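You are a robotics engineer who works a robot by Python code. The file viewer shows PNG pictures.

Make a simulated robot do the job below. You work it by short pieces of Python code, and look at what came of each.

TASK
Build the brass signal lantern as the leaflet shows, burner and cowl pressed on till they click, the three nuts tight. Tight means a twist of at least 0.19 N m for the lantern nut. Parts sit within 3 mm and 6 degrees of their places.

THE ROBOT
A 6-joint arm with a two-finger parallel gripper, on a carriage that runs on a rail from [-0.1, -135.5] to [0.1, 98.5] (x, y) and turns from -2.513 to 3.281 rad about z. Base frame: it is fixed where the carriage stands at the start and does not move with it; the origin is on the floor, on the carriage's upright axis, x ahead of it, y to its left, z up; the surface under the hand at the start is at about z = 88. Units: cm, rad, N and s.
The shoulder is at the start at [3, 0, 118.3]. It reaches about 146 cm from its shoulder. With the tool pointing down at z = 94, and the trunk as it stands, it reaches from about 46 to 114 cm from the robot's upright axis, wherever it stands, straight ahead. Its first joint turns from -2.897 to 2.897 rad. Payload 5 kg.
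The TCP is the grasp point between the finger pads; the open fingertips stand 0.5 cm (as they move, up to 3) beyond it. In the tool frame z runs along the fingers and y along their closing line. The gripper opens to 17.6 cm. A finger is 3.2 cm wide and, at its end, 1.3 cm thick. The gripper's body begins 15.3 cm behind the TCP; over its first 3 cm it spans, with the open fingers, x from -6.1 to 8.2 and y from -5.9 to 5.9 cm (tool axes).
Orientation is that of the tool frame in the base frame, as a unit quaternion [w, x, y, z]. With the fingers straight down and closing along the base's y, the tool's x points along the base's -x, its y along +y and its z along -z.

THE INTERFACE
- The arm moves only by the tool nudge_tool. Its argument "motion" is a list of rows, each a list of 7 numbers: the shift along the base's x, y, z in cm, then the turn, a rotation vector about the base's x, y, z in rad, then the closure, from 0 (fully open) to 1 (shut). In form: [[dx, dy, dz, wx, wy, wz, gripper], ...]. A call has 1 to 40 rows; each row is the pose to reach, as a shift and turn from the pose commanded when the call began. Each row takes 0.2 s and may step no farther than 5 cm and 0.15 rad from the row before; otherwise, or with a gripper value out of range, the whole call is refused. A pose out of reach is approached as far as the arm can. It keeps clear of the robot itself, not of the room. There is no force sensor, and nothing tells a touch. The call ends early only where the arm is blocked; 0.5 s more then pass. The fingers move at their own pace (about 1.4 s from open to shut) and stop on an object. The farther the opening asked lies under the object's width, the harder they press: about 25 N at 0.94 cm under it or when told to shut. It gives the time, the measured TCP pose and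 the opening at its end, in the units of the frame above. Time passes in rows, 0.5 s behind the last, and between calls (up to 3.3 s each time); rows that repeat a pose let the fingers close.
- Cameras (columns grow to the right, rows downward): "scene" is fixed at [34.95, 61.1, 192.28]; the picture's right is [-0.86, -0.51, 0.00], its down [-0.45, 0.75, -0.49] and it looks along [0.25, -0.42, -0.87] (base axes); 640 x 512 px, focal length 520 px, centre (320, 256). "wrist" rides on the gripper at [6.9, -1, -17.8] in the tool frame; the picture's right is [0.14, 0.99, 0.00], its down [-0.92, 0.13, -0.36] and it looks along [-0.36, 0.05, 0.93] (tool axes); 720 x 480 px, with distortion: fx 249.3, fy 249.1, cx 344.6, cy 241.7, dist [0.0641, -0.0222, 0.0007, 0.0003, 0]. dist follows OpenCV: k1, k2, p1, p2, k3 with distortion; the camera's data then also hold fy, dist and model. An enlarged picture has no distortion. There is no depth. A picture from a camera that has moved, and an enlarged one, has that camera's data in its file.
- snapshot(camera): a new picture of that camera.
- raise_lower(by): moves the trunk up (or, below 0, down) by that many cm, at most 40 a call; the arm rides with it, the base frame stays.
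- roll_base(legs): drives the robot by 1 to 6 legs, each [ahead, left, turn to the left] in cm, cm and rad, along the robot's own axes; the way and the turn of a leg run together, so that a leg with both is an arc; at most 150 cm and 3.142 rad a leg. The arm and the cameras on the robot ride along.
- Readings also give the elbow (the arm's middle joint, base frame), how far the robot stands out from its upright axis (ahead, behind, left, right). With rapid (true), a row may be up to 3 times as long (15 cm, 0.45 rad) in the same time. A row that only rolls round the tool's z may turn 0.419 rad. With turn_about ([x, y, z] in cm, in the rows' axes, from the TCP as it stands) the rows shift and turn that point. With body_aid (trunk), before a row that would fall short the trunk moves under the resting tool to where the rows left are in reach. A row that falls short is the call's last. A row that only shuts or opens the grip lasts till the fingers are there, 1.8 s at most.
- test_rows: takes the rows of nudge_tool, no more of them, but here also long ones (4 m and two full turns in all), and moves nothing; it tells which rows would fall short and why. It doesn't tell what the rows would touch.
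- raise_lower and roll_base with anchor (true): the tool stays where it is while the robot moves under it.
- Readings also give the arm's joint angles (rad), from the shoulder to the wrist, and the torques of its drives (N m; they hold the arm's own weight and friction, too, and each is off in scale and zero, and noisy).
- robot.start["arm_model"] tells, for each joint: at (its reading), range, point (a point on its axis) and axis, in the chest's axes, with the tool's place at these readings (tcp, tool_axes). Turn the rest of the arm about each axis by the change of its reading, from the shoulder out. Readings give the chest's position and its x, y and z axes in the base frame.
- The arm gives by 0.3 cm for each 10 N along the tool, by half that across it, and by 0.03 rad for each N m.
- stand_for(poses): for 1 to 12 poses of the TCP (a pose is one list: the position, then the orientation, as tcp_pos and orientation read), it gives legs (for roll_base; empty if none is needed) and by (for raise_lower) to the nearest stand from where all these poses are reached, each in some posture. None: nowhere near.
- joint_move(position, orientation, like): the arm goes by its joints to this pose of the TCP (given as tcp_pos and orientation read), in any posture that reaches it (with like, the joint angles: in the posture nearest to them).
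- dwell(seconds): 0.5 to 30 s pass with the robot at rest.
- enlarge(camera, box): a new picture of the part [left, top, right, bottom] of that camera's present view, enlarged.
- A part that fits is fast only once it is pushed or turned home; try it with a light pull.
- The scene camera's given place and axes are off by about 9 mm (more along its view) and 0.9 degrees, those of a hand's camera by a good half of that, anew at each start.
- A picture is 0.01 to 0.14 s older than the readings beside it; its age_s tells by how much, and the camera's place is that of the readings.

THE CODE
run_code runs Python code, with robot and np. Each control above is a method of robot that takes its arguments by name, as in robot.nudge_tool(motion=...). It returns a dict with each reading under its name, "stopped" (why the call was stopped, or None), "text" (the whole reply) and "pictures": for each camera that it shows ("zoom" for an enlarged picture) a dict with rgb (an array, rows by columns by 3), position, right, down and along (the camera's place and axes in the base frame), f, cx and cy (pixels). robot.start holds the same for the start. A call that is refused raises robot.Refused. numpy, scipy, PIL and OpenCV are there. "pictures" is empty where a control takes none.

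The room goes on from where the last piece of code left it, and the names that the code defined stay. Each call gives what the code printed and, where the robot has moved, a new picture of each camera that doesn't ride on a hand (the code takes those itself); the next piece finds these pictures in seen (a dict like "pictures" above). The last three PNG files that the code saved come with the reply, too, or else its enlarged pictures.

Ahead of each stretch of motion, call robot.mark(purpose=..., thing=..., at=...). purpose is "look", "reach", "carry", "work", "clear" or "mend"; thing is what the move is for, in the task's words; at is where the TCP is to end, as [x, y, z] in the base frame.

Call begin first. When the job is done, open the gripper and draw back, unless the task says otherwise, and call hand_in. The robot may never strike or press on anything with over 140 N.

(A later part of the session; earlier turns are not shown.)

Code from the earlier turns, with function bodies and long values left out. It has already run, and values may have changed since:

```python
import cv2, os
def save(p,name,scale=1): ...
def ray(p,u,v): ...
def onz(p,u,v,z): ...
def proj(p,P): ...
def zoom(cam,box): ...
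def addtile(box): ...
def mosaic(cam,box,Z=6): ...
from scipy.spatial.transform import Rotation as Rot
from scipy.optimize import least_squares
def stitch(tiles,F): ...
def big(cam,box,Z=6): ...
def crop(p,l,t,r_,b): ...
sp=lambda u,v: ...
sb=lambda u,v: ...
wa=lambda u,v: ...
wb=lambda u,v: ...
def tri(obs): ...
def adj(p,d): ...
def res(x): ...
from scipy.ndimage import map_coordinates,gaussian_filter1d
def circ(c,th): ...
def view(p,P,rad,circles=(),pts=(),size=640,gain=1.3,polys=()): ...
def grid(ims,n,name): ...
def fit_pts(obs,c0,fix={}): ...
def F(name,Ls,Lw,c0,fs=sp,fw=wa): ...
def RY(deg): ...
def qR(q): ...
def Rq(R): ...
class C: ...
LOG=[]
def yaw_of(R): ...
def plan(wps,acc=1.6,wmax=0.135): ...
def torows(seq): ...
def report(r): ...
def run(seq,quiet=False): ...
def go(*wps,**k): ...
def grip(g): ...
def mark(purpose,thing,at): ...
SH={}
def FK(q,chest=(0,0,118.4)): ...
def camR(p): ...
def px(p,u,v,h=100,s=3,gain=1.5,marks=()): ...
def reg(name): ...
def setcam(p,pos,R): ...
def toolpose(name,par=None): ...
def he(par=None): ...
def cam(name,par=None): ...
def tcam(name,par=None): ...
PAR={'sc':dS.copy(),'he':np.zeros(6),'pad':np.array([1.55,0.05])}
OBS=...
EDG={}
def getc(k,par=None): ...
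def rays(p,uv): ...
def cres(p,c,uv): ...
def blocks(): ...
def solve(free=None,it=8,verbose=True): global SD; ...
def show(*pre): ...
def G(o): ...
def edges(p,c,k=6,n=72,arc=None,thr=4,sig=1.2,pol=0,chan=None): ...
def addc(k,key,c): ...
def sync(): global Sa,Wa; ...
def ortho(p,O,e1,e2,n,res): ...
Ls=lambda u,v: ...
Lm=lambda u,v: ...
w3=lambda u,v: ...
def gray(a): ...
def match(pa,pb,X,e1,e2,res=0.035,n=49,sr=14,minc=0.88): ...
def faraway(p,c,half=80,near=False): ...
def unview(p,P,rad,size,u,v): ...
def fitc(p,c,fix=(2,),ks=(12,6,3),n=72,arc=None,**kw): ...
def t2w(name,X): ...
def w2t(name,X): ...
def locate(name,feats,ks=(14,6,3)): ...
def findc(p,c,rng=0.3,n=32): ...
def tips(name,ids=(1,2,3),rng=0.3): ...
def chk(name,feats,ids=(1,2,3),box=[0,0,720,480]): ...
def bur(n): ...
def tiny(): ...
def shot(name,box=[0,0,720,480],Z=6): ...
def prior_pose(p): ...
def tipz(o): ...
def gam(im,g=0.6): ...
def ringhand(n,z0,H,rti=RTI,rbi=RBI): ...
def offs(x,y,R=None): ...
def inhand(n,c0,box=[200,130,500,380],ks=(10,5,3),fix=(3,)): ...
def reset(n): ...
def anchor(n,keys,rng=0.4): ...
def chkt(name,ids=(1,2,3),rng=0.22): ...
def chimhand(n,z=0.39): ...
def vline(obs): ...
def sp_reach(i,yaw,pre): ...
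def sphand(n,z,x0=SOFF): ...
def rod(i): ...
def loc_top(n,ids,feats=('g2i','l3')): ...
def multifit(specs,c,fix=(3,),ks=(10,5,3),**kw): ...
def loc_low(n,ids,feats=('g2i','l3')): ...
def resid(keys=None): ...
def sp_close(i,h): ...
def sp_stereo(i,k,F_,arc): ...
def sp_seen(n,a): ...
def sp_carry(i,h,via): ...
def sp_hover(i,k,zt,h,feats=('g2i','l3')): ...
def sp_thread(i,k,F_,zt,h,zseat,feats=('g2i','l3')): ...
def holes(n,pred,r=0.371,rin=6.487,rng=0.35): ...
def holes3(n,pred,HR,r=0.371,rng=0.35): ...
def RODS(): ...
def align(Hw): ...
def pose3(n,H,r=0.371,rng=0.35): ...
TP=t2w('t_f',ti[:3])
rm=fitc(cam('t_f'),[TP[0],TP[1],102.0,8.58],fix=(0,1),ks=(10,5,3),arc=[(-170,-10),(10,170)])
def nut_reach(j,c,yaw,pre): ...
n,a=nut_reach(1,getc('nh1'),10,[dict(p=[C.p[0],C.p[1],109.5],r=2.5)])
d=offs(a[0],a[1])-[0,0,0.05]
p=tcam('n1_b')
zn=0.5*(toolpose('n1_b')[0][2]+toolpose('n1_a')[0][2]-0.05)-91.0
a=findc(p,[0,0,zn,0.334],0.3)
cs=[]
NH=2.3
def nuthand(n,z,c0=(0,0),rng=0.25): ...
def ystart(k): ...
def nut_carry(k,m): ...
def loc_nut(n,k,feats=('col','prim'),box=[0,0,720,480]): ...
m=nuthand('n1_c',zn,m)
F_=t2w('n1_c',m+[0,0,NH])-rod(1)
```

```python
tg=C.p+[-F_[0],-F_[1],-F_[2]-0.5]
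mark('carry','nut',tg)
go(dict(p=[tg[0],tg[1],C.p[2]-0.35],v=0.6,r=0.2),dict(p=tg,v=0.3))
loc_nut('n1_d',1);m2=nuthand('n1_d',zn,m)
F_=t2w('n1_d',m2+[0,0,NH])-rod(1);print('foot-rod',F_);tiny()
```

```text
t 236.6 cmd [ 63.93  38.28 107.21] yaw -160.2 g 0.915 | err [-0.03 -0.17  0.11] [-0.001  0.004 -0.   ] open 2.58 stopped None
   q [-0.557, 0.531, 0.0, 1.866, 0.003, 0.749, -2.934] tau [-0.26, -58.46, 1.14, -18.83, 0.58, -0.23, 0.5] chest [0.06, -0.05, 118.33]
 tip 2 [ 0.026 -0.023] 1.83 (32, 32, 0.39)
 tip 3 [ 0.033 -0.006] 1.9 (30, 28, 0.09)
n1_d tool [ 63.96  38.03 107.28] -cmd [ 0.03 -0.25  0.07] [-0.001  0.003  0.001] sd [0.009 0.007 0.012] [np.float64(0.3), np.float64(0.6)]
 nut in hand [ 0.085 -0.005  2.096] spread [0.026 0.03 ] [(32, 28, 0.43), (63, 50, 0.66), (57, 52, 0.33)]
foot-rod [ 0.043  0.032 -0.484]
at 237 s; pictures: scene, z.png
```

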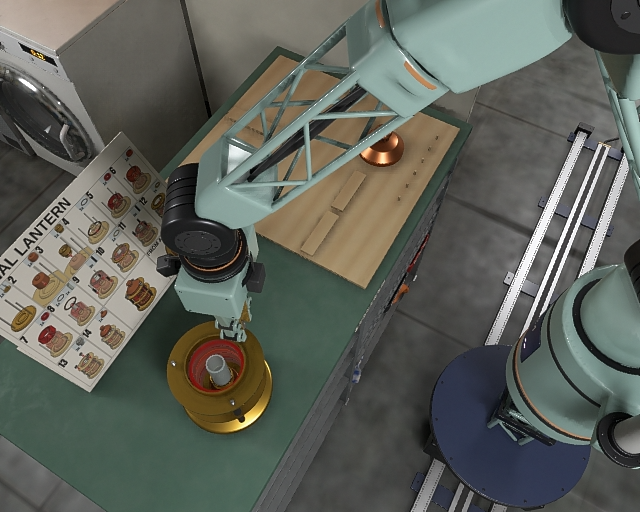

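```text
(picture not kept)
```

```python
print(C.p, yaw_of(C.R), C.g, C.last['clock'])
tg=C.p+[-0.03,-0.025,-0.5]
mark('work','nut',tg)
go(dict(p=tg,v=0.25))
loc_nut('n1_e',1);m2=nuthand('n1_e',zn,m)
F_=t2w('n1_e',m2+[0,0,NH])-rod(1);print('foot-rod',F_);tiny()
```

```text
[ 63.93   38.281 107.213] -160.17921663093247 0.9147727272727273 236.6
t 237.4 cmd [ 63.9   38.26 106.71] yaw -160.2 g 0.915 | err [ 0.02 -0.27  0.01] [-0.003  0.004  0.002] open 2.58 stopped None
   q [-0.559, 0.534, 0.0, 1.873, -0.002, 0.738, -2.929] tau [-0.59, -57.8, 1.17, -17.34, 0.95, 0.34, 0.64] chest [0.05, -0.05, 118.33]
 tip 2 [ 0.011 -0.011] 1.85 (32, 32, 0.36)
 tip 3 [ 0.031 -0.026] 1.88 (32, 30, 0.13)
n1_e tool [ 63.97  37.97 106.89] -cmd [ 0.07 -0.29  0.17] [-0.003  0.001  0.002] sd [0.009 0.006 0.012] [np.float64(0.3), np.float64(0.6)]
 nut in hand [ 0.088 -0.008  2.096] spread [0.031 0.027] [(32, 32, 0.41), (65, 50, 0.74), (68, 59, 0.29)]
foot-rod [ 0.065 -0.033 -0.877]
at 237 s; pictures: scene, z.png
```

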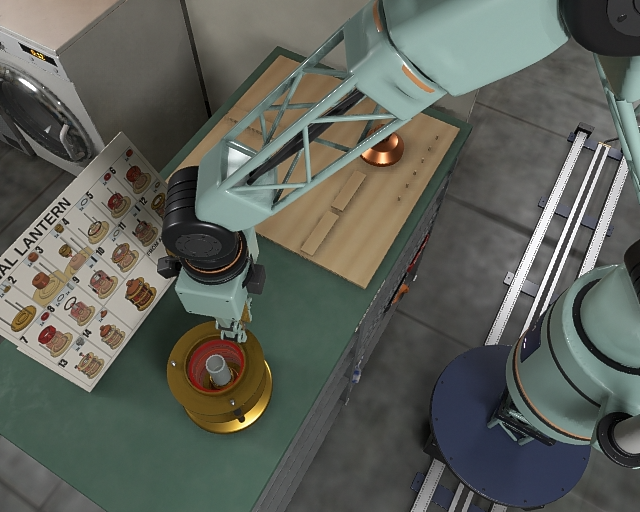

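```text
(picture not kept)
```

```python
def roll_seq(p0,R0_,ang,g0,g1=None,dz=0.0,ctr=None,wmax=0.40,acc=0.14):
    """roll about the vertical through ctr (world offset from the TCP), smooth start and stop"""
    A=abs(ang);n=int(np.ceil(A/wmax))
    while True:
        w=np.minimum(np.minimum((np.arange(n)+1)*acc,(n-np.arange(n))*acc),wmax)
        if w.sum()>=A:break
        n+=1
    s=np.cumsum(w)/w.sum();ctr=np.zeros(3) if ctr is None else np.array(ctr);out=[]
    for u in s:
        Rz=Rot.from_rotvec([0,0,ang*u]);out.append((p0+ctr-Rz.apply(ctr)+[0,0,dz*u],Rz*R0_,g0 if g1 is None else g0+(g1-g0)*u))
    return out
p1=C.p+[-0.04,0.02,-0.12]
seq=[(p1,C.R,C.g)]+roll_seq(p1,C.R,-5.85,C.g,dz=-0.1,ctr=offs(m2[0],m2[1]))
print(len(seq),robot.test_rows(motion=torows(seq))['text'])
mark('work','nut',seq[-1][0])
try:
    run(seq)
except robot.Refused as e:
    print('refused',e)
tiny()
```

```text
18 every row is in reach
t 241.9 cmd [ 63.88  38.25 106.49] yaw -135.4 g 0.915 | err [-0.06 -0.27  0.2 ] [-0.    -0.004  0.002] open 2.58 stopped None
   q [-0.559, 0.534, 0.0, 1.876, -0.003, 0.728, 2.923] tau [-3.8, -56.08, 1.76, -16.52, 1.97, 0.4, 0.6] chest [0.05, -0.09, 118.33]
at 242 s; pictures: scene, z.png
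```

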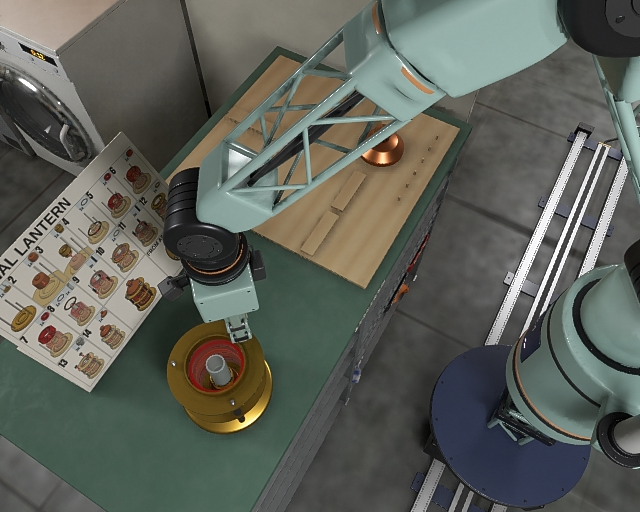

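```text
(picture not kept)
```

```python
loc_nut('n1_f',1);m2=nuthand('n1_f',zn,m)
F_=t2w('n1_f',m2+[0,0,NH])-rod(1);print('foot-rod',F_)
for s in('n1_b','n1_e','n1_f'):print(s,fitc(tcam(s),[m2[0]+0.025,m2[1],zn,1.102],fix=(3,),ks=(3,2)),fitc.q)
grid([gam(view(tcam(s),m2,2.0,size=450),0.8) for s in('n1_e','n1_f')],2,'a.png')
```

```text
tip 2 [ 0.108 -0.176] 1.32 (32, 32, 0.36)
 tip 3 [0.121 0.114] 1.99 (32, 32, 0.29)
n1_f tool [ 63.78  37.96 106.62] -cmd [-0.11 -0.29  0.13] [-0.001 -0.004  0.002] sd [0.009 0.006 0.011] [np.float64(0.4), np.float64(0.4)]
 nut in hand [0.04  0.01  2.096] spread [0.047 0.017] [(32, 31, 0.42), (65, 55, 0.56), (60, 54, 0.74)]
foot-rod [-0.156 -0.051 -1.144]
n1_b [ 0.046 -0.     2.222  1.102] (69, 55, 0.34)
n1_e [-0.033  0.012  2.434  1.102] (71, 65, 0.46)
n1_f [0.011 0.028 2.199 1.102] (60, 51, 0.71)
at 242 s; pictures: a.png
```

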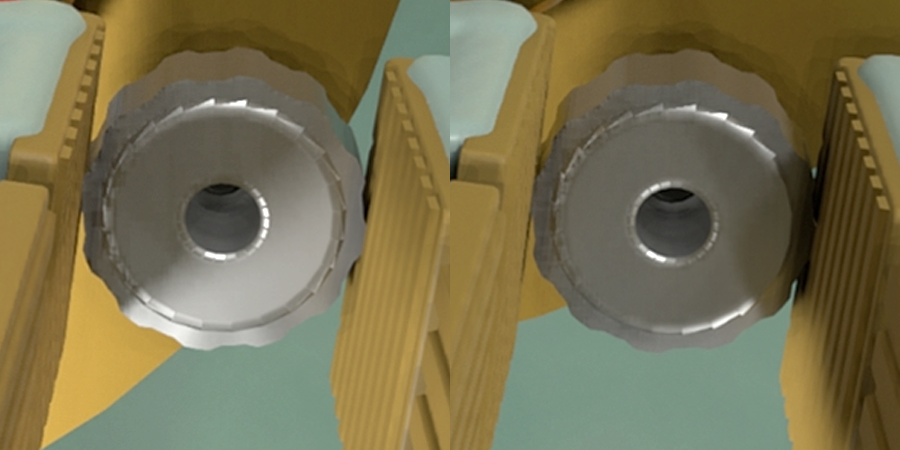

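```python
SH['S6']=big('scene',[150,300,290,440],6);ps=cam('S6')
for i in(2,3):
    c=findc(ps,[*rod(i),0.2],0.45);print('rod',i,c[:2]-rod(i)[:2],round(findc.score,2),fitc.q)
c=fitc(ps,getc('col'),fix=(2,3),ks=(10,5,3));print('collar',c[:2]-getc('col')[:2],fitc.q)
c=fitc(ps,getc('prim'),fix=(2,3),ks=(10,5,3));print('rim',c[:2]-getc('prim')[:2],fitc.q)
c=fitc(ps,getc('cht'),fix=(2,3),ks=(10,5,3));print('chimney',c[:2]-getc('cht')[:2],fitc.q)
for s in('n1_c','n1_d','n1_e','n1_f'):
    p=SH[s];print(s,'cmd',p['cmd'][0],'prior-cmd',(p['prior'][0]-p['cmd'][0]).round(3),'FK-cmd',(FK(p['j'])[0]-p['cmd'][0]).round(3),'located-cmd',(toolpose(s)[0]-p['cmd'][0]).round(3))
ims=[gam(view(tcam(s),nuthand(s,zn,m),0.55,size=400,gain=2.0),0.6) for s in('n1_c','n1_d','n1_e','n1_f')]
grid(ims,4,'a.png')
grid([gam(view(ps,[64.2,45.4,101],11,[getc('col'),[*rod(2),0.3],[*rod(3),0.3]],size=700),0.8)],1,'b.png')
```

```text
rod 2 [0.034 0.014] 1.8 (32, 30, 0.33)
rod 3 [-0.401  0.269] 1.98 (31, 26, 0.72)
collar [0.007 0.014] (71, 71, 0.13)
rim [0.011 0.013] (67, 64, 0.18)
chimney [0.009 0.019] (72, 72, 0.08)
n1_c cmd [ 63.938  38.132 108.313] prior-cmd [-0.046 -0.293  0.12 ] FK-cmd [-0.048 -0.256  0.209] located-cmd [-0.013 -0.308  0.049]
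n1_d cmd [ 63.93   38.281 107.213] prior-cmd [ 0.046 -0.255  0.065] FK-cmd [-0.004 -0.269  0.089] located-cmd [ 0.035 -0.254  0.066]
n1_e cmd [ 63.9    38.256 106.713] prior-cmd [ 0.013 -0.248  0.06 ] FK-cmd [-0.095 -0.283  0.128] located-cmd [ 0.075 -0.287  0.173]
n1_f cmd [ 63.883  38.245 106.493] prior-cmd [ 0.031 -0.332  0.173] FK-cmd [ 0.051 -0.217  0.243] located-cmd [-0.106 -0.289  0.126]
 nut in hand [ 0.076 -0.011  2.096] spread [0.013 0.016] [(31, 29, 0.35), (58, 43, 0.93), (58, 51, 0.33)]
 nut in hand [ 0.085 -0.005  2.096] spread [0.026 0.03 ] [(32, 28, 0.43), (63, 50, 0.66), (57, 52, 0.33)]
 nut in hand [ 0.088 -0.008  2.096] spread [0.031 0.027] [(32, 32, 0.41), (65, 50, 0.74), (68, 59, 0.29)]
 nut in hand [0.04  0.01  2.096] spread [0.047 0.017] [(32, 31, 0.42), (65, 55, 0.56), (60, 54, 0.74)]
at 242 s; pictures: a.png, b.png
```

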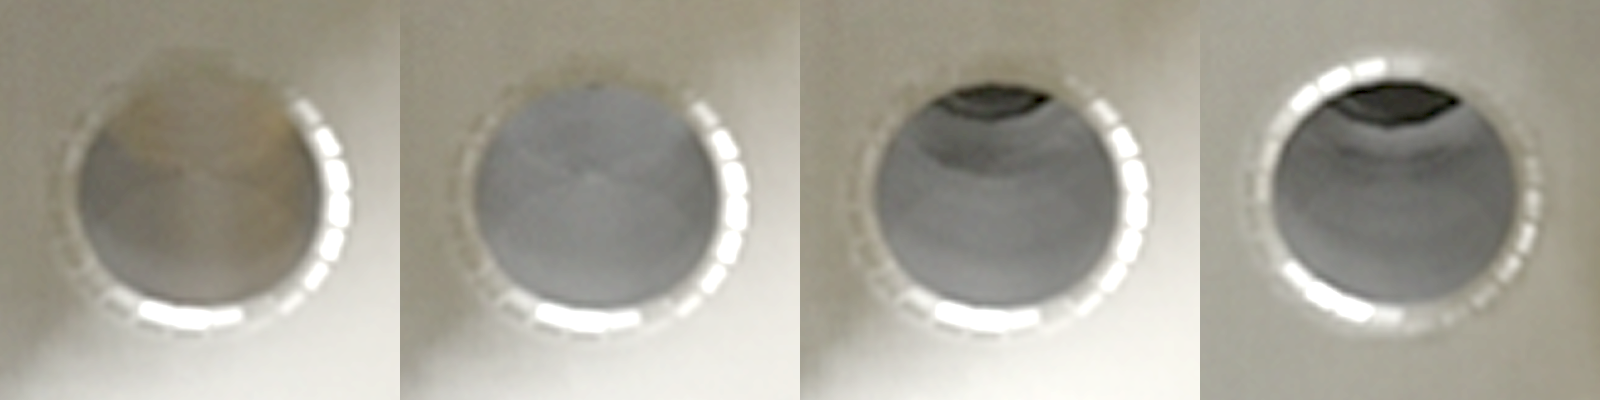

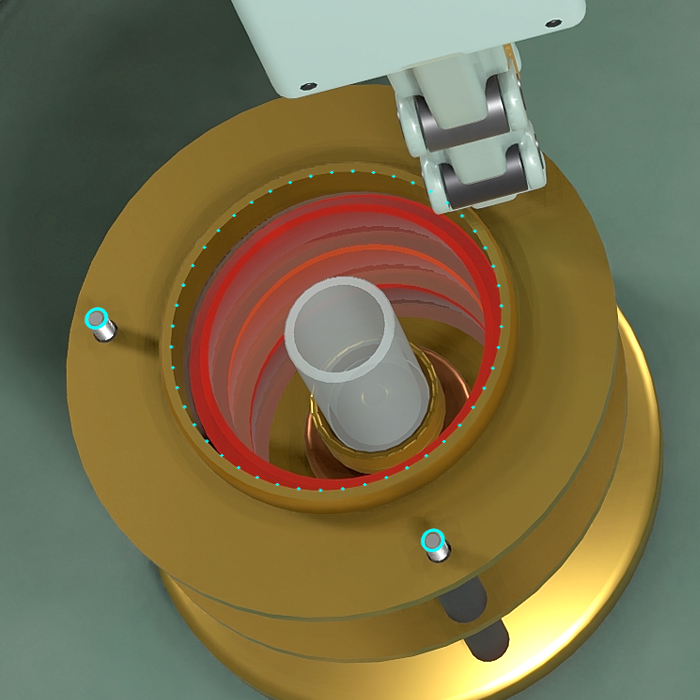

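```python
def dropshot(n):
    OBS[:]=[o for o in OBS if o[0]!=n]
    for k in[k for k in EDG if k[0]==n]:del EDG[k]
dropshot('n1_f')
GO=G(3.7);GC=G(1.5)
p1=C.p+[0,0,0.05]
seq=[(C.p.copy(),C.R,GO)]+roll_seq(C.p.copy(),C.R,5.85,GO,dz=0.05)
mark('work','nut',seq[-1][0]);run(seq)
def loc_nut2(n,k):
    """like loc_nut, with the yaw left free (a picture may lag a roll)"""
    shot(n);reg(n);tips(n,tuple(j for j in(1,2,3) if j!=k),0.3)
    pr=SH[n]['prior']
    for it,kk in enumerate((18,8,4,3)):
        for f in('col','prim'):EDG[n,f]=(edges(cam(n),getc(f),kk,72,thr=8),6.0 if it<2 else 2.0)
        solve(lambda q:q=='T:'+n,verbose=False)
    t,R=toolpose(n);print(n,'tool',t.round(2),'-cmd',(t-C.p).round(2),(R*C.R.inv()).as_rotvec().round(4),[np.abs(proj(cam(n),PAR['P:'+o[1]])[0]-o[2]).max().round(1) for o in OBS if o[0]==n])
loc_nut2('n1_g',1)
t,R=toolpose('n1_g');m3=nuthand('n1_g',t[2]-104.56,(0,0),0.3);print('nut-rod',t2w('n1_g',m3)-rod(1),'rod in tool',w2t('n1_g',[*rod(1)[:2],104.56]))
grid([gam(view(tcam('n1_g'),m3,3,size=400),0.8),gam(view(tcam('n1_g'),m3,0.55,size=400,gain=2.0),0.6)],2,'a.png')
```

```text
t 247.4 cmd [ 63.88  38.25 106.54] yaw -160.2 g 0.790 | err [-0.03 -0.15  0.05] [-0.002 -0.    -0.   ] open 3.74 stopped None
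   q [-0.562, 0.536, 0.0, 1.874, -0.005, 0.735, -2.923] tau [1.13, -57.2, 1.0, -17.82, 0.28, 0.34, 0.5] chest [0.06, -0.05, 118.33]
 tip 2 [-0.023  0.033] 1.82 (32, 32, 0.29)
 tip 3 [-0.04  -0.009] 1.94 (31, 29, 0.11)
n1_g tool [ 63.88  38.03 106.59] -cmd [-0.01 -0.21  0.05] [-0.004 -0.002 -0.   ] [np.float64(0.8), np.float64(3.0)]
 nut in hand [0.105 0.075 2.029] spread [0.012 0.015] [(32, 29, 0.38), (67, 65, 0.38), (60, 55, 0.28)]
nut-rod [ 0.016 -0.035  1.194] rod in tool [0.101 0.037 2.029]
at 247 s; pictures: scene, a.png
```

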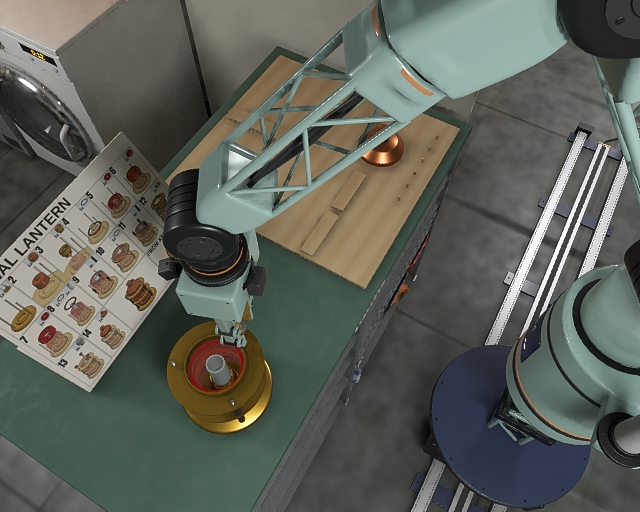

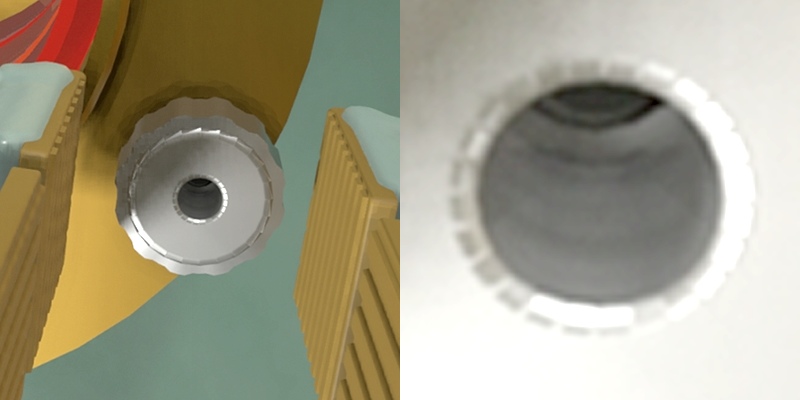

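```python
def crescent(n,mm):
    """depth of the rod's tip in the bore, from the dark crescent"""
    p=tcam(n);c=proj(p,mm)[0];u=proj(p,mm+[0.01,0,0])[0]-c;u/=0.01
    s=np.linspace(-0.25,0.33,117);t=proj(p,mm+[0,0.01,0])[0]-c;t/=0.01
    Q=c+s[:,None,None]*u+(np.linspace(-0.04,0.04,5)[None,:,None]-0.145*s[:,None,None])*t-0.5
    I=cv2.remap(p['rgb'],Q[...,0].astype(np.float32),Q[...,1].astype(np.float32),cv2.INTER_LINEAR).mean((1,2))
    g=gaussian_filter1d(np.log(I+3),2,order=1);j=np.argmin(g);return round(float(s[j]),3)
for s in('n1_e','n1_f'):print(s,crescent(s,nuthand(s,zn,m)))
print(crescent('n1_g',m3))
p1=C.p+offs(0.10,0.06)
seq=[(p1,C.R,G(3.1)),(p1,C.R,GC)]+roll_seq(p1,C.R,-5.85,GC,dz=-0.093)
mark('work','nut',seq[-1][0]);run(seq)
m4=nuthand('n1_h',2.03,(0,0),0.25);print('crescent',crescent('n1_h',m4))
grid([gam(view(tcam('n1_h'),m4,3,size=400),0.8),gam(view(tcam('n1_h'),m4,0.55,size=400,gain=2.0),0.6)],2,'a.png')
```

```text
nut in hand [ 0.088 -0.008  2.096] spread [0.031 0.027] [(32, 32, 0.41), (65, 50, 0.74), (68, 59, 0.29)]
n1_e 0.23
 nut in hand [0.04  0.01  2.096] spread [0.047 0.017] [(32, 31, 0.42), (65, 55, 0.56), (60, 54, 0.74)]
n1_f 0.215
0.205
t 252.6 cmd [ 64.    38.22 106.45] yaw -135.4 g 0.915 | err [-0.09 -0.26 -0.01] [-0.003  0.003 -0.01 ] open 2.41 stopped None
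   q [-0.56, 0.538, 0.0, 1.871, -0.005, 0.735, 2.934] tau [-1.27, -57.19, 1.19, -16.4, 1.13, 0.45, 0.51] chest [0.07, -0.06, 118.33]
 nut in hand [-0.043  0.012  2.03 ] spread [0.042 0.018] [(32, 27, 0.44), (69, 56, 0.65), (59, 50, 0.79)]
crescent 0.195
at 253 s; pictures: scene, a.png
```

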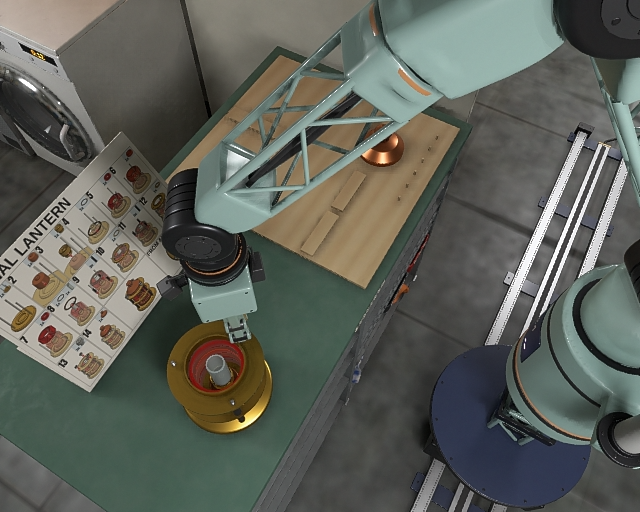

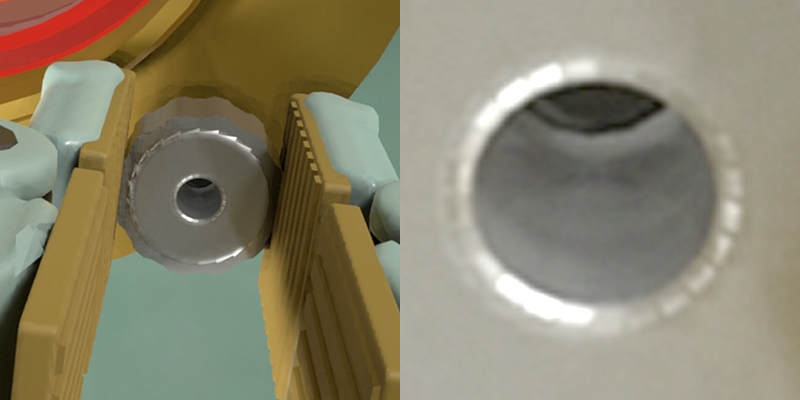

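```python
def polar(n,mm,dz=0.11,r0=0.95,r1=1.5,p=None):
    p=p or tcam(n);th=np.radians(np.arange(0,360,0.25));r=np.linspace(r0,r1,100)
    X=np.stack([mm[0]+r[:,None]*np.cos(th),mm[1]+r[:,None]*np.sin(th),np.full((len(r),len(th)),mm[2]+dz)],-1)
    uv=proj(p,X.reshape(-1,3)).reshape(len(r),len(th),2)-0.5
    return cv2.remap(p['rgb'],uv[...,0].astype(np.float32),uv[...,1].astype(np.float32),cv2.INTER_CUBIC)
MM={s:nuthand(s,z,c) for s,z,c in(('n1_b',zn,m),('n1_e',zn,m),('n1_f',zn,m),('n1_g',2.03,m3),('n1_h',2.03,m4))}
ims=[]
for s in MM:
    a=polar(s,MM[s]).astype(float);a=np.clip((a-a.mean())/a.std()*55+128,0,255).astype(np.uint8).copy()
    for d in range(0,360,20):cv2.line(a,(d*4,92),(d*4,99),(0,255,255),1)
    ims.append(a)
save(np.vstack(ims),'a.png',1.3)
```

```text
nut in hand [ 0.076 -0.009  2.096] spread [0.006 0.009] [(31, 30, 0.26), (68, 57, 0.39), (65, 60, 0.31)]
 nut in hand [ 0.088 -0.008  2.096] spread [0.031 0.027] [(32, 32, 0.41), (65, 50, 0.74), (68, 59, 0.29)]
 nut in hand [0.04  0.01  2.096] spread [0.047 0.017] [(32, 31, 0.42), (65, 55, 0.56), (60, 54, 0.74)]
 nut in hand [0.104 0.075 2.03 ] spread [0.012 0.015] [(32, 29, 0.37), (67, 65, 0.38), (60, 55, 0.28)]
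 nut in hand [-0.043  0.012  2.03 ] spread [0.042 0.018] [(32, 27, 0.44), (69, 56, 0.65), (59, 50, 0.78)]
at 253 s; pictures: a.png
```

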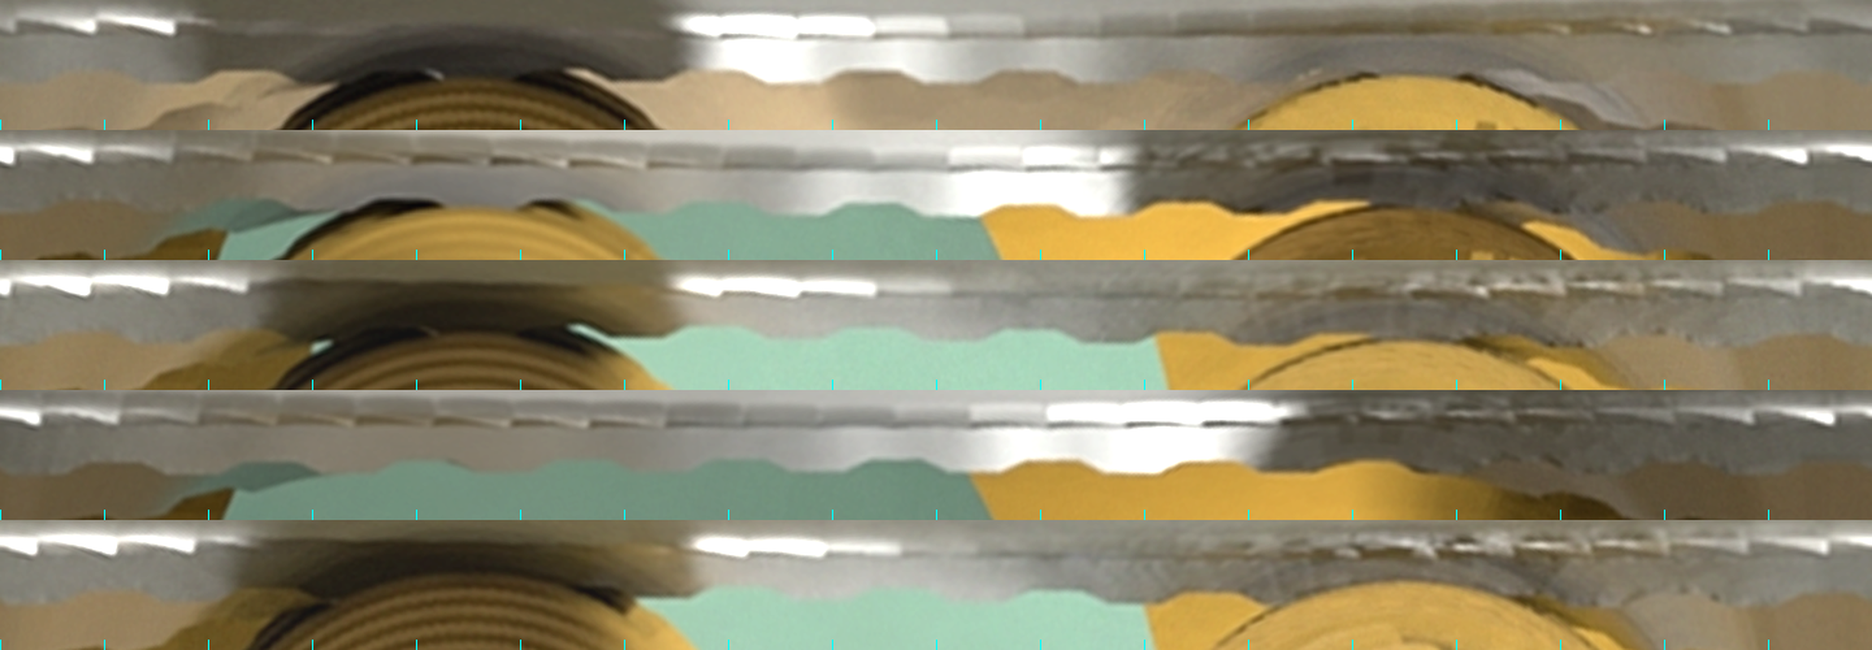

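```python
def knurl(n,mm,arc=(125,235)):
    a=polar(n,mm,r0=1.14,r1=1.42).astype(float);g=np.linalg.norm(gaussian_filter1d(gaussian_filter1d(a,4,axis=0,order=1),3,axis=1),axis=2)
    r=np.linspace(1.14,1.42,100)[g[8:-8].argmax(0)+8];th=np.radians(np.arange(0,360,0.25));k=(th>np.radians(arc[0]))&(th<np.radians(arc[1]));th,r=th[k],r[k]
    f=lambda x:x[0]+x[1]*np.cos(12*th)+x[2]*np.sin(12*th)+x[3]*np.sin(th)+x[4]*(np.cos(th)+0.85)-r
    s=least_squares(f,[1.27,0,0,0,0],loss='cauchy',f_scale=0.01);x=s.x
    return round(np.degrees(np.arctan2(x[2],x[1]))/12%30,1),round(np.hypot(x[1],x[2]),3),round(x[0],3)
for s in MM:print(s,knurl(s,MM[s]))
PH=knurl('n1_h',MM['n1_h'])[0]
def cycle(name,ang=5.85,back=5.85,dz=None,shift=(0,0,0),zin=2.03):
    global PH
    dz=-0.1*ang/(2*np.pi) if dz is None else dz
    s1=roll_seq(C.p.copy(),C.R,back,GO);p1=s1[-1][0]+np.array(shift);R1=s1[-1][1]
    # the fingers start to come in during the last rows of the wind-back
    s1=[(p,R,GO) for p,R,g in s1]
    seq=[(C.p.copy(),C.R,GO)]+s1[:-1]+[(p1,R1,G(3.1)),(p1,R1,GC)]+roll_seq(p1,R1,-ang,GC,dz=dz)
    assert len(seq)<=40,len(seq)
    mark('work','nut',seq[-1][0]);run(seq)
    mm=nuthand(name,zin,(0,0),0.25);k=knurl(name,mm);exp=(PH+np.degrees(back))%30
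    slip=(exp-k[0]+15)%30-15;PH=k[0]
    print('knurl',k,'expected',round(exp,1),'slip mod 30:',round(slip,1),'crescent',crescent(name,mm))
    grid([gam(view(tcam(name),mm,3,size=300),0.8),gam(view(tcam(name),mm,0.55,size=300,gain=2.0),0.6)],2,'a.png')
    return slip
cycle('n1_i')
```

```text
n1_b (np.float64(2.6), np.float64(0.031), np.float64(1.273))
n1_e (np.float64(2.8), np.float64(0.031), np.float64(1.285))
n1_f (np.float64(3.0), np.float64(0.031), np.float64(1.267))
n1_g (np.float64(7.2), np.float64(0.03), np.float64(1.272))
n1_h (np.float64(7.8), np.float64(0.03), np.float64(1.269))
t 262.6 cmd [ 64.    38.22 106.36] yaw -135.4 g 0.915 | err [ 0.01 -0.26 -0.03] [-0.004  0.    -0.004] open 2.59 stopped None
   q [-0.56, 0.539, 0.0, 1.873, -0.007, 0.731, 2.932] tau [-2.47, -57.53, 1.25, -16.75, 1.39, 0.31, 0.33] chest [0.07, -0.06, 118.33]
 nut in hand [-0.057  0.015  2.03 ] spread [0.038 0.022] [(32, 32, 0.45), (67, 59, 0.6), (59, 50, 0.72)]
knurl (np.float64(12.4), np.float64(0.032), np.float64(1.274)) expected 13.0 slip mod 30: 0.6 crescent 0.16
at 263 s; pictures: scene, a.png
```

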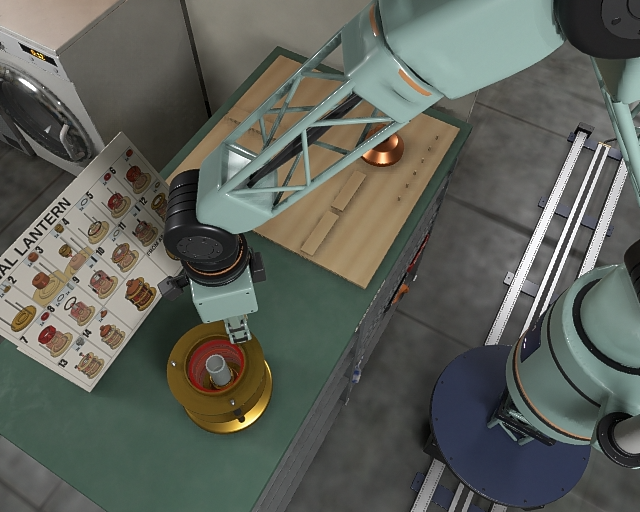

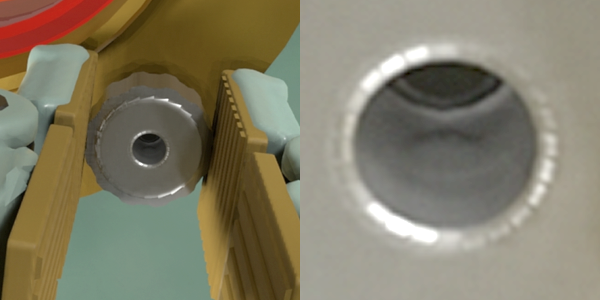

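```python
cycle('n1_j',shift=(0.03,-0.05,0.1),zin=2.15)
```

```text
t 272.6 cmd [ 64.03  38.17 106.36] yaw -135.4 g 0.915 | err [ 0.02 -0.2  -0.  ] [0.002 0.001 0.   ] open 2.41 stopped None
   q [-0.557, 0.539, 0.0, 1.874, 0.002, 0.728, 2.92] tau [0.68, -58.36, 0.96, -16.69, 0.7, 0.1, 0.38] chest [0.06, -0.05, 118.33]
 nut in hand [-0.104  0.01   2.15 ] spread [0.038 0.022] [(32, 32, 0.49), (67, 59, 0.6), (58, 49, 0.79)]
knurl (np.float64(23.1), np.float64(0.031), np.float64(1.275)) expected 17.6 slip mod 30: -5.5 crescent 0.125
at 273 s; pictures: scene, a.png
```

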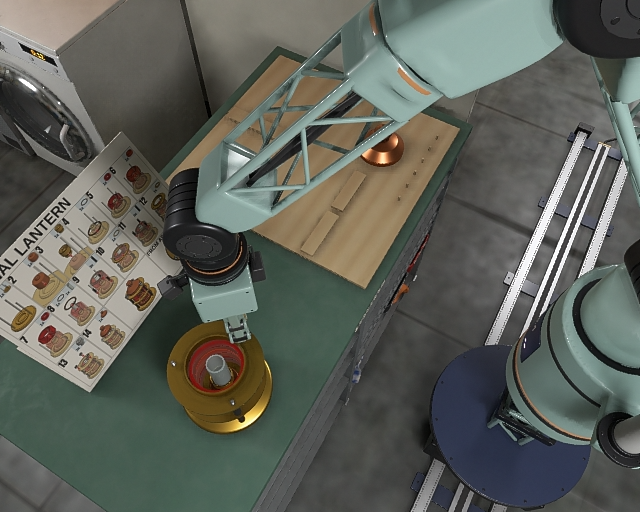

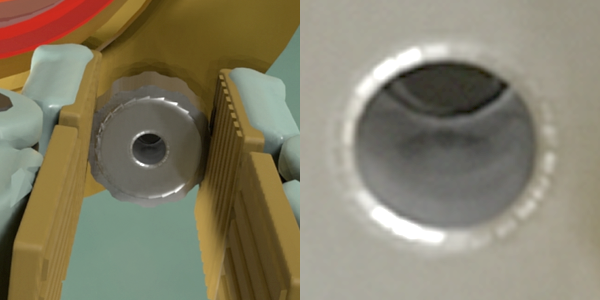

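```python
cycle('n1_k',shift=(0,0,0.08),zin=2.22)
```

```text
t 282.3 cmd [ 64.03  38.17 106.35] yaw -135.4 g 0.915 | err [ 0.12 -0.04  0.09] [-0.001  0.002  0.005] open 2.47 stopped None
   q [-0.559, 0.541, 0.0, 1.869, 0.0, 0.735, 2.916] tau [1.69, -58.6, 1.59, -18.15, 0.5, -0.61, 0.7] chest [0.06, -0.04, 118.33]
 nut in hand [-0.139  0.009  2.22 ] spread [0.043 0.012] [(32, 32, 0.28), (70, 63, 0.53), (62, 54, 0.87)]
knurl (np.float64(2.2), np.float64(0.031), np.float64(1.275)) expected 28.3 slip mod 30: -3.9 crescent 0.115
at 282 s; pictures: scene, a.png
```

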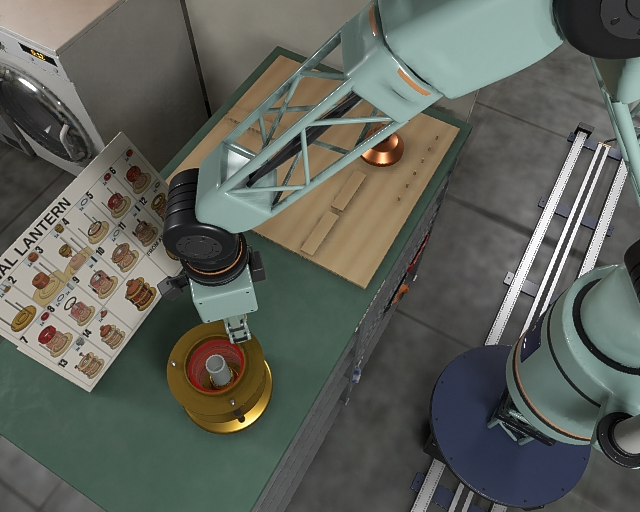

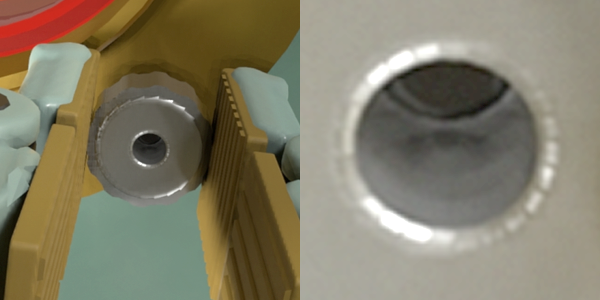

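```python
t7=[l['r']['joint torques'][6] for l in LOG[:-6]];T7=np.mean(t7);print('idle tau7',T7,np.std(t7),len(t7))
mark('work','nut',C.p)
run([(C.p.copy(),Rot.from_rotvec([0,0,-0.065])*C.R,C.g)])
mm=nuthand('n1_l',2.22,(-0.1,0),0.25);print('knurl',knurl('n1_l',mm),'before',PH,'crescent',crescent('n1_l',mm))
def basecheck(ids=(2,3)):
    SH['S6']=big('scene',[150,300,290,440],6);ps=cam('S6')
    for i in ids:
        c=findc(ps,[*rod(i),0.2],0.15);print('rod',i,c[:2]-rod(i)[:2],round(findc.score,2),fitc.q)
    for k in('col','prim','cht'):
        c=fitc(ps,getc(k),fix=(2,3),ks=(10,5,3));print(k,c[:2]-getc(k)[:2],fitc.q)
    return ps
ps=basecheck();tiny()
```

```text
idle tau7 0.49010101010101004 0.07863089774247638 99
t 282.9 cmd [ 64.03  38.17 106.35] yaw -139.1 g 0.915 | err [ 0.13 -0.03  0.09] [0.   0.   0.01] open 2.54 stopped None
   q [-0.559, 0.541, 0.0, 1.871, -0.002, 0.733, 2.978] tau [1.33, -57.29, 0.96, -16.88, 0.43, 0.31, 0.74] chest [0.06, -0.05, 118.33]
 nut in hand [-0.16   0.014  2.22 ] spread [0.043 0.018] [(32, 32, 0.5), (63, 57, 0.49), (65, 56, 0.82)]
knurl (np.float64(28.9), np.float64(0.032), np.float64(1.276)) before 2.2 crescent 0.12
rod 2 [0.036 0.016] 1.79 (31, 29, 0.32)
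rod 3 [0.029 0.024] 1.73 (32, 30, 0.29)
col [0.007 0.03 ] (71, 70, 0.17)
prim [0.011 0.028] (68, 64, 0.2)
cht [0.008 0.023] (72, 72, 0.08)
at 283 s; pictures: scene, z.png
```

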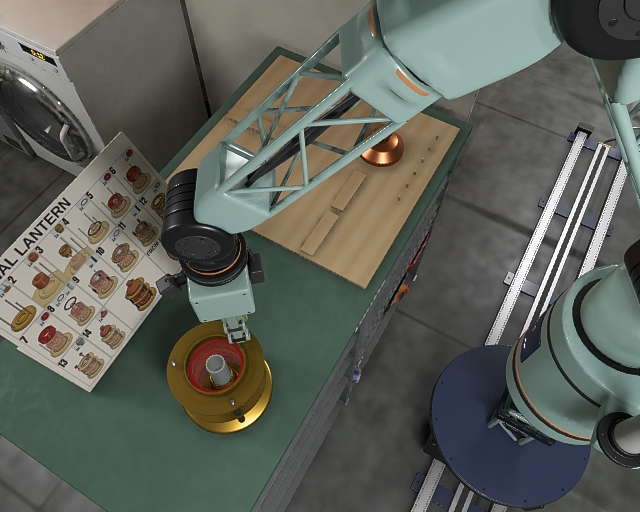

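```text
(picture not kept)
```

```python
GC=G(1.2)
mark('clear','nut',C.p)
grip(GO)
dropshot('n1_g')
shot('n1_m');reg('n1_m')
for it,kk in enumerate((18,8,4,3)):
    if it==2:tips('n1_m',(2,3),0.3)
    for f in('col','prim'):EDG['n1_m',f]=(edges(cam('n1_m'),getc(f),kk,72,thr=8),6.0 if it<2 else 2.0)
    solve(lambda q:q=='T:n1_m',verbose=False)
t,R=toolpose('n1_m');mm=nuthand('n1_m',t[2]-104.25,(0,0),0.3);print(t,t-C.p,'nut-rod at z 104.25',t2w('n1_m',mm)-rod(1),knurl('n1_m',mm))
c2=findc(cam('n1_a'),[79.95,-35.4,91.0,0.347],0.4);print('nut 2 from the last pick',c2,findc.score,fitc.q)
c2=np.array([79.95,-35.42,91.0])
n,a=nut_reach(2,c2,15,[dict(p=[C.p[0],C.p[1],110.5],r=2)])
m=nuthand(n,a[2],a,0.15)
grid([gam(view(tcam(n),m,4,size=400),0.8),gam(view(cam(n),PAR['P:nutL']+[0,-1,0],4,size=400),0.8)],2,'a.png')
```

```text
t 283.4 cmd [ 64.03  38.17 106.35] yaw -139.1 g 0.790 | err [ 0.13 -0.03  0.09] [-0.003  0.001  0.003] open 3.79 stopped None
   q [-0.559, 0.541, 0.0, 1.871, 0.0, 0.733, 2.986] tau [0.26, -57.51, 0.94, -16.85, 0.14, 0.5, 0.55] chest [0.06, -0.05, 118.33]
 tip 2 [ 0.022 -0.03 ] 1.84 (32, 32, 0.38)
 tip 3 [ 0.03  -0.024] 1.83 (32, 32, 0.36)
 nut in hand [-0.124 -0.004  2.124] spread [0.032 0.017] [(32, 30, 0.48), (69, 57, 0.55), (62, 48, 0.72)]
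[ 64.088  38.053 106.374] [ 0.061 -0.119  0.024] nut-rod at z 104.25 [ 0.004 -0.056  0.884] (np.float64(28.0), np.float64(0.031), np.float64(1.275))
nut 2 from the last pick [ 79.519 -35.472  91.      0.347] 0.7286342367026769 (10, 9, 0.81)
t 289.4 cmd [ 79.95 -35.28  93.08] yaw 15.0 g 0.761 | err [-0.02 -0.04  0.  ] [0.004 0.001 0.003] open 4.18 stopped None
   q [0.433, 0.824, 0.0, 1.611, 0.009, 0.71, -0.705] tau [0.29, -72.46, 1.94, -16.49, 0.23, 0.5, 0.46] chest [0.07, -0.05, 118.33]
pred [-0.03  -0.068  2.035] seen [ 0.301 -0.55   2.035  0.334] 1.25 (23, 19, 0.6)
 nut in hand [ 0.277 -0.611  2.035] spread [0.009 0.009] [(30, 28, 0.16), (72, 60, 0.29), (72, 65, 0.48)]
at 289 s; pictures: scene, a.png
```

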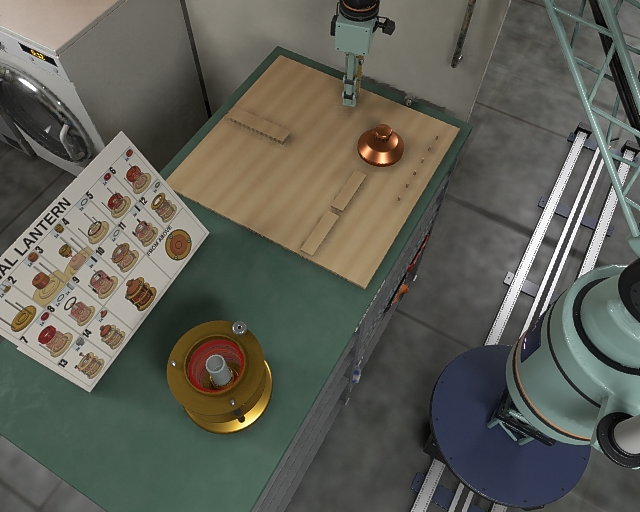

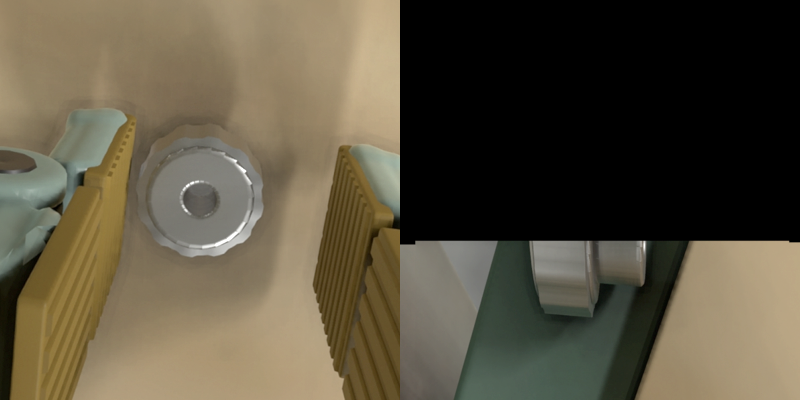

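```python
d=offs(m[0],m[1])+[0,0,0.03]
mark('reach','nut',C.p+d)
run([(C.p+d*0.6,C.R,C.g),(C.p+d,C.R,G(3.7)),(C.p+d,C.R,G(3.2)),(C.p+d,C.R,GC)])
zn=2.1;m=nuthand('n2_b',zn)
print(knurl('n2_b',m))
NH=2.17
nut_carry(2,m)
def loc_free(n,k,ids=None):
    shot(n);reg(n)
    for it,kk in enumerate((18,8,4,3)):
        if it==2:tips(n,ids if ids is not None else tuple(j for j in(1,2,3) if j!=k),0.2)
        for f in('col','prim'):EDG[n,f]=(edges(cam(n),getc(f),kk,72,thr=8),6.0 if it<2 else 2.0)
        solve(lambda q:q=='T:'+n,verbose=False)
    t,R=toolpose(n);print(n,'tool',t.round(2),'-cmd',(t-C.p).round(2),(R*C.R.inv()).as_rotvec().round(4),[np.median(np.abs(cres(cam(n),getc(f),EDG[n,f][0]))).round(1) for f in('col','prim')])
loc_free('n2_c',2,(3,));m=nuthand('n2_c',zn,m)
F_=t2w('n2_c',m+[0,0,NH])-rod(2);print('foot-rod',F_)
SH['S6']=big('scene',[130,300,290,440],6)
grid([gam(view(cam('n2_c'),rod(2)-[3,1.5,0],13,[getc('col'),getc('prim'),getc('cht')],size=700),0.8),gam(view(cam('S6'),rod(2)+[0,0,1],4,[[*t2w('n2_c',m),0.41],[*t2w('n2_c',m+[0,0,NH-0.05]),0.75]],size=700),0.8)],2,'a.png')
```

```text
t 291.2 cmd [ 79.84 -35.94  93.11] yaw 15.0 g 0.932 | err [-0.07 -0.07  0.11] [0.002 0.002 0.003] open 2.45 stopped None
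   q [0.44, 0.822, 0.0, 1.609, 0.002, 0.71, -0.705] tau [0.71, -71.58, 1.45, -16.78, 0.36, 0.53, 0.49] chest [0.06, -0.05, 118.33]
 nut in hand [-0.01  -0.014  2.1  ] spread [0.007 0.01 ] [(32, 29, 0.22), (71, 61, 0.27), (67, 51, 0.45)]
(np.float64(8.6), np.float64(0.03), np.float64(1.267))
29
t 297.5 cmd [ 70.79  49.03 108.19] yaw -156.3 g 0.932 | err [-0.07 -0.03 -0.06] [ 0.    -0.002 -0.003] open 2.4 stopped None
   q [-0.625, 0.663, 0.0, 1.566, 0.002, 0.911, -2.929] tau [0.91, -66.42, 1.25, -19.26, 0.36, 0.36, 0.38] chest [0.06, -0.05, 118.33]
 tip 3 [-0.332 -0.044] 0.48 (7, 5, 0.41)
n2_c tool [ 70.81  48.9  108.22] -cmd [ 0.03 -0.13  0.03] [ 0.002 -0.002 -0.003] [np.float64(0.4), np.float64(0.3)]
 nut in hand [-0.013 -0.017  2.1  ] spread [0.017 0.018] [(31, 28, 0.48), (71, 62, 0.33), (60, 52, 0.4)]
foot-rod [0.049 0.014 0.582]
at 297 s; pictures: scene, a.png
```

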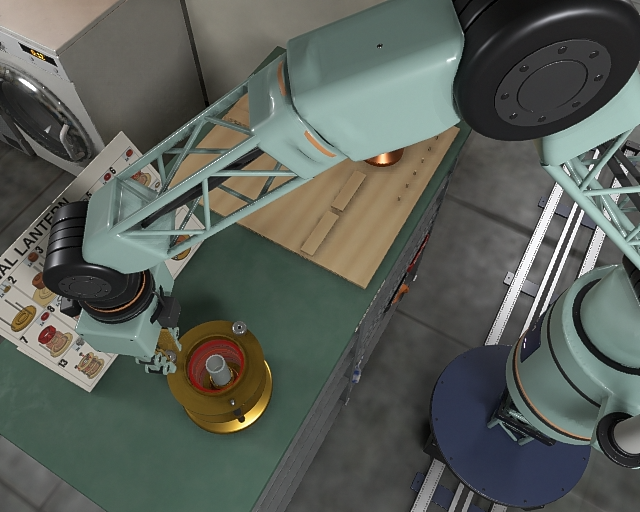

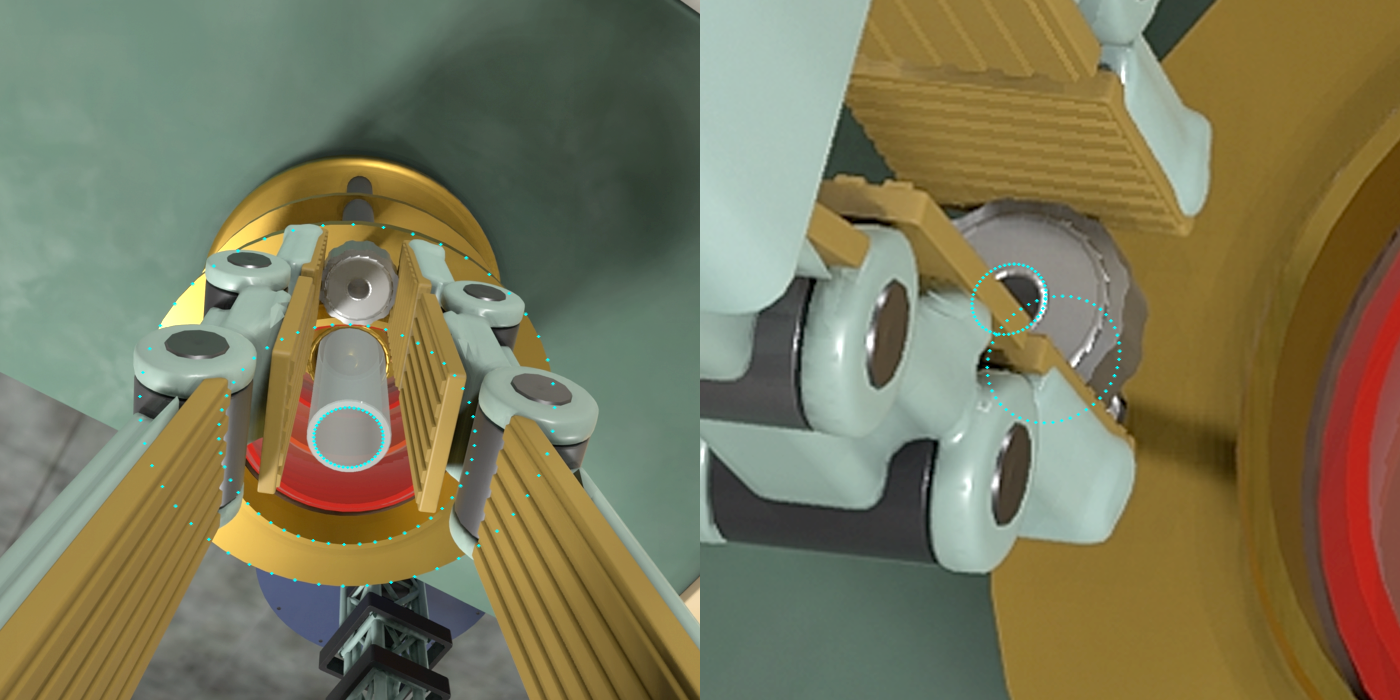

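```python
tg=C.p+[-0.035,0.0,-1.54]
mark('carry','nut',tg)
go(dict(p=[tg[0],tg[1],C.p[2]-0.35],v=0.6,r=0.2),dict(p=tg,v=0.3))
loc_free('n2_d',2,());m2=nuthand('n2_d',zn,m)
F_=t2w('n2_d',m2)-rod(2);print('top-rod',F_,'crescent',crescent('n2_d',m2),knurl('n2_d',m2))
grid([gam(view(tcam('n2_d'),m2,3,size=300),0.8),gam(view(tcam('n2_d'),m2,0.55,size=300,gain=2.0),0.6)],2,'a.png')
```

```text
t 298.7 cmd [ 70.75  49.03 106.65] yaw -156.3 g 0.932 | err [ 0.03 -0.06  0.14] [ 0.    -0.002 -0.003] open 2.4 stopped None
   q [-0.625, 0.674, 0.0, 1.578, 0.002, 0.888, -2.929] tau [0.26, -64.28, 1.16, -17.62, 0.43, 0.44, 0.52] chest [0.06, -0.07, 118.33]
n2_d tool [ 70.75  48.89 106.94] -cmd [-0.   -0.15  0.3 ] [ 0.001 -0.001 -0.003] [np.float64(0.6), np.float64(0.4)]
 nut in hand [-0.014 -0.017  2.1  ] spread [0.022 0.021] [(32, 29, 0.52), (71, 65, 0.36), (58, 49, 0.43)]
top-rod [-0.021 -0.004  1.475] crescent 0.3 (np.float64(8.6), np.float64(0.031), np.float64(1.266))
at 299 s; pictures: scene, a.png
```

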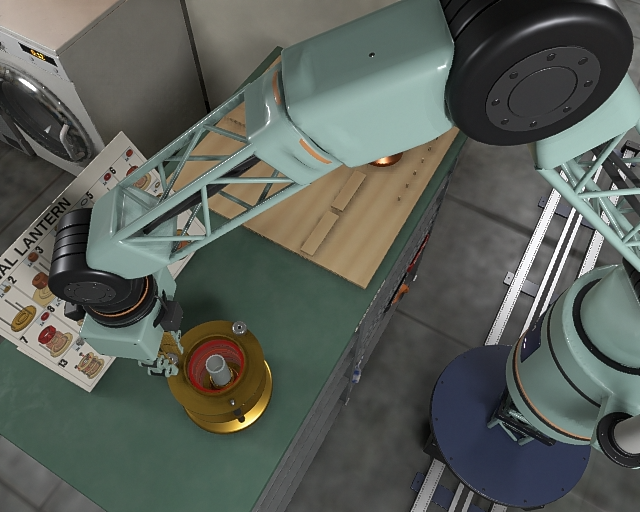

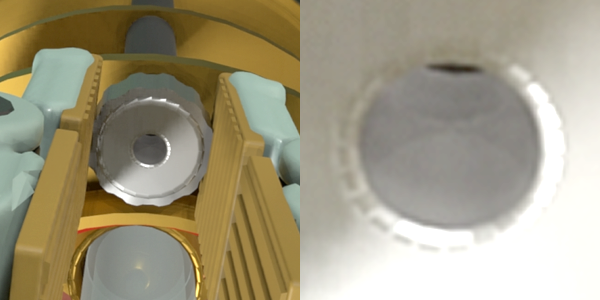

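```python
seq=roll_seq(C.p.copy(),C.R,-5.88,C.g,dz=-0.05)
mark('work','nut',seq[-1][0]);run(seq)
mm=nuthand('n2_e',zn,m2);k=knurl('n2_e',mm);PH=k[0];print(k,'crescent',crescent('n2_e',mm))
grid([gam(view(tcam('n2_e'),mm,3,size=300),0.8),gam(view(tcam('n2_e'),mm,0.55,size=300,gain=2.0),0.6)],2,'a.png')
```

```text
t 303.2 cmd [ 70.75  49.03 106.6 ] yaw -133.2 g 0.932 | err [-0.05 -0.18  0.16] [-0.004  0.    -0.002] open 2.4 stopped None
   q [-0.627, 0.677, 0.0, 1.573, -0.002, 0.894, 2.955] tau [0.82, -62.99, 0.73, -17.6, 0.22, 0.39, 0.33] chest [0.05, -0.05, 118.33]
 nut in hand [-0.015  0.01   2.1  ] spread [0.036 0.026] [(32, 28, 0.47), (61, 50, 0.39), (62, 46, 0.94)]
(np.float64(8.5), np.float64(0.03), np.float64(1.261)) crescent 0.225
at 303 s; pictures: scene, a.png
```

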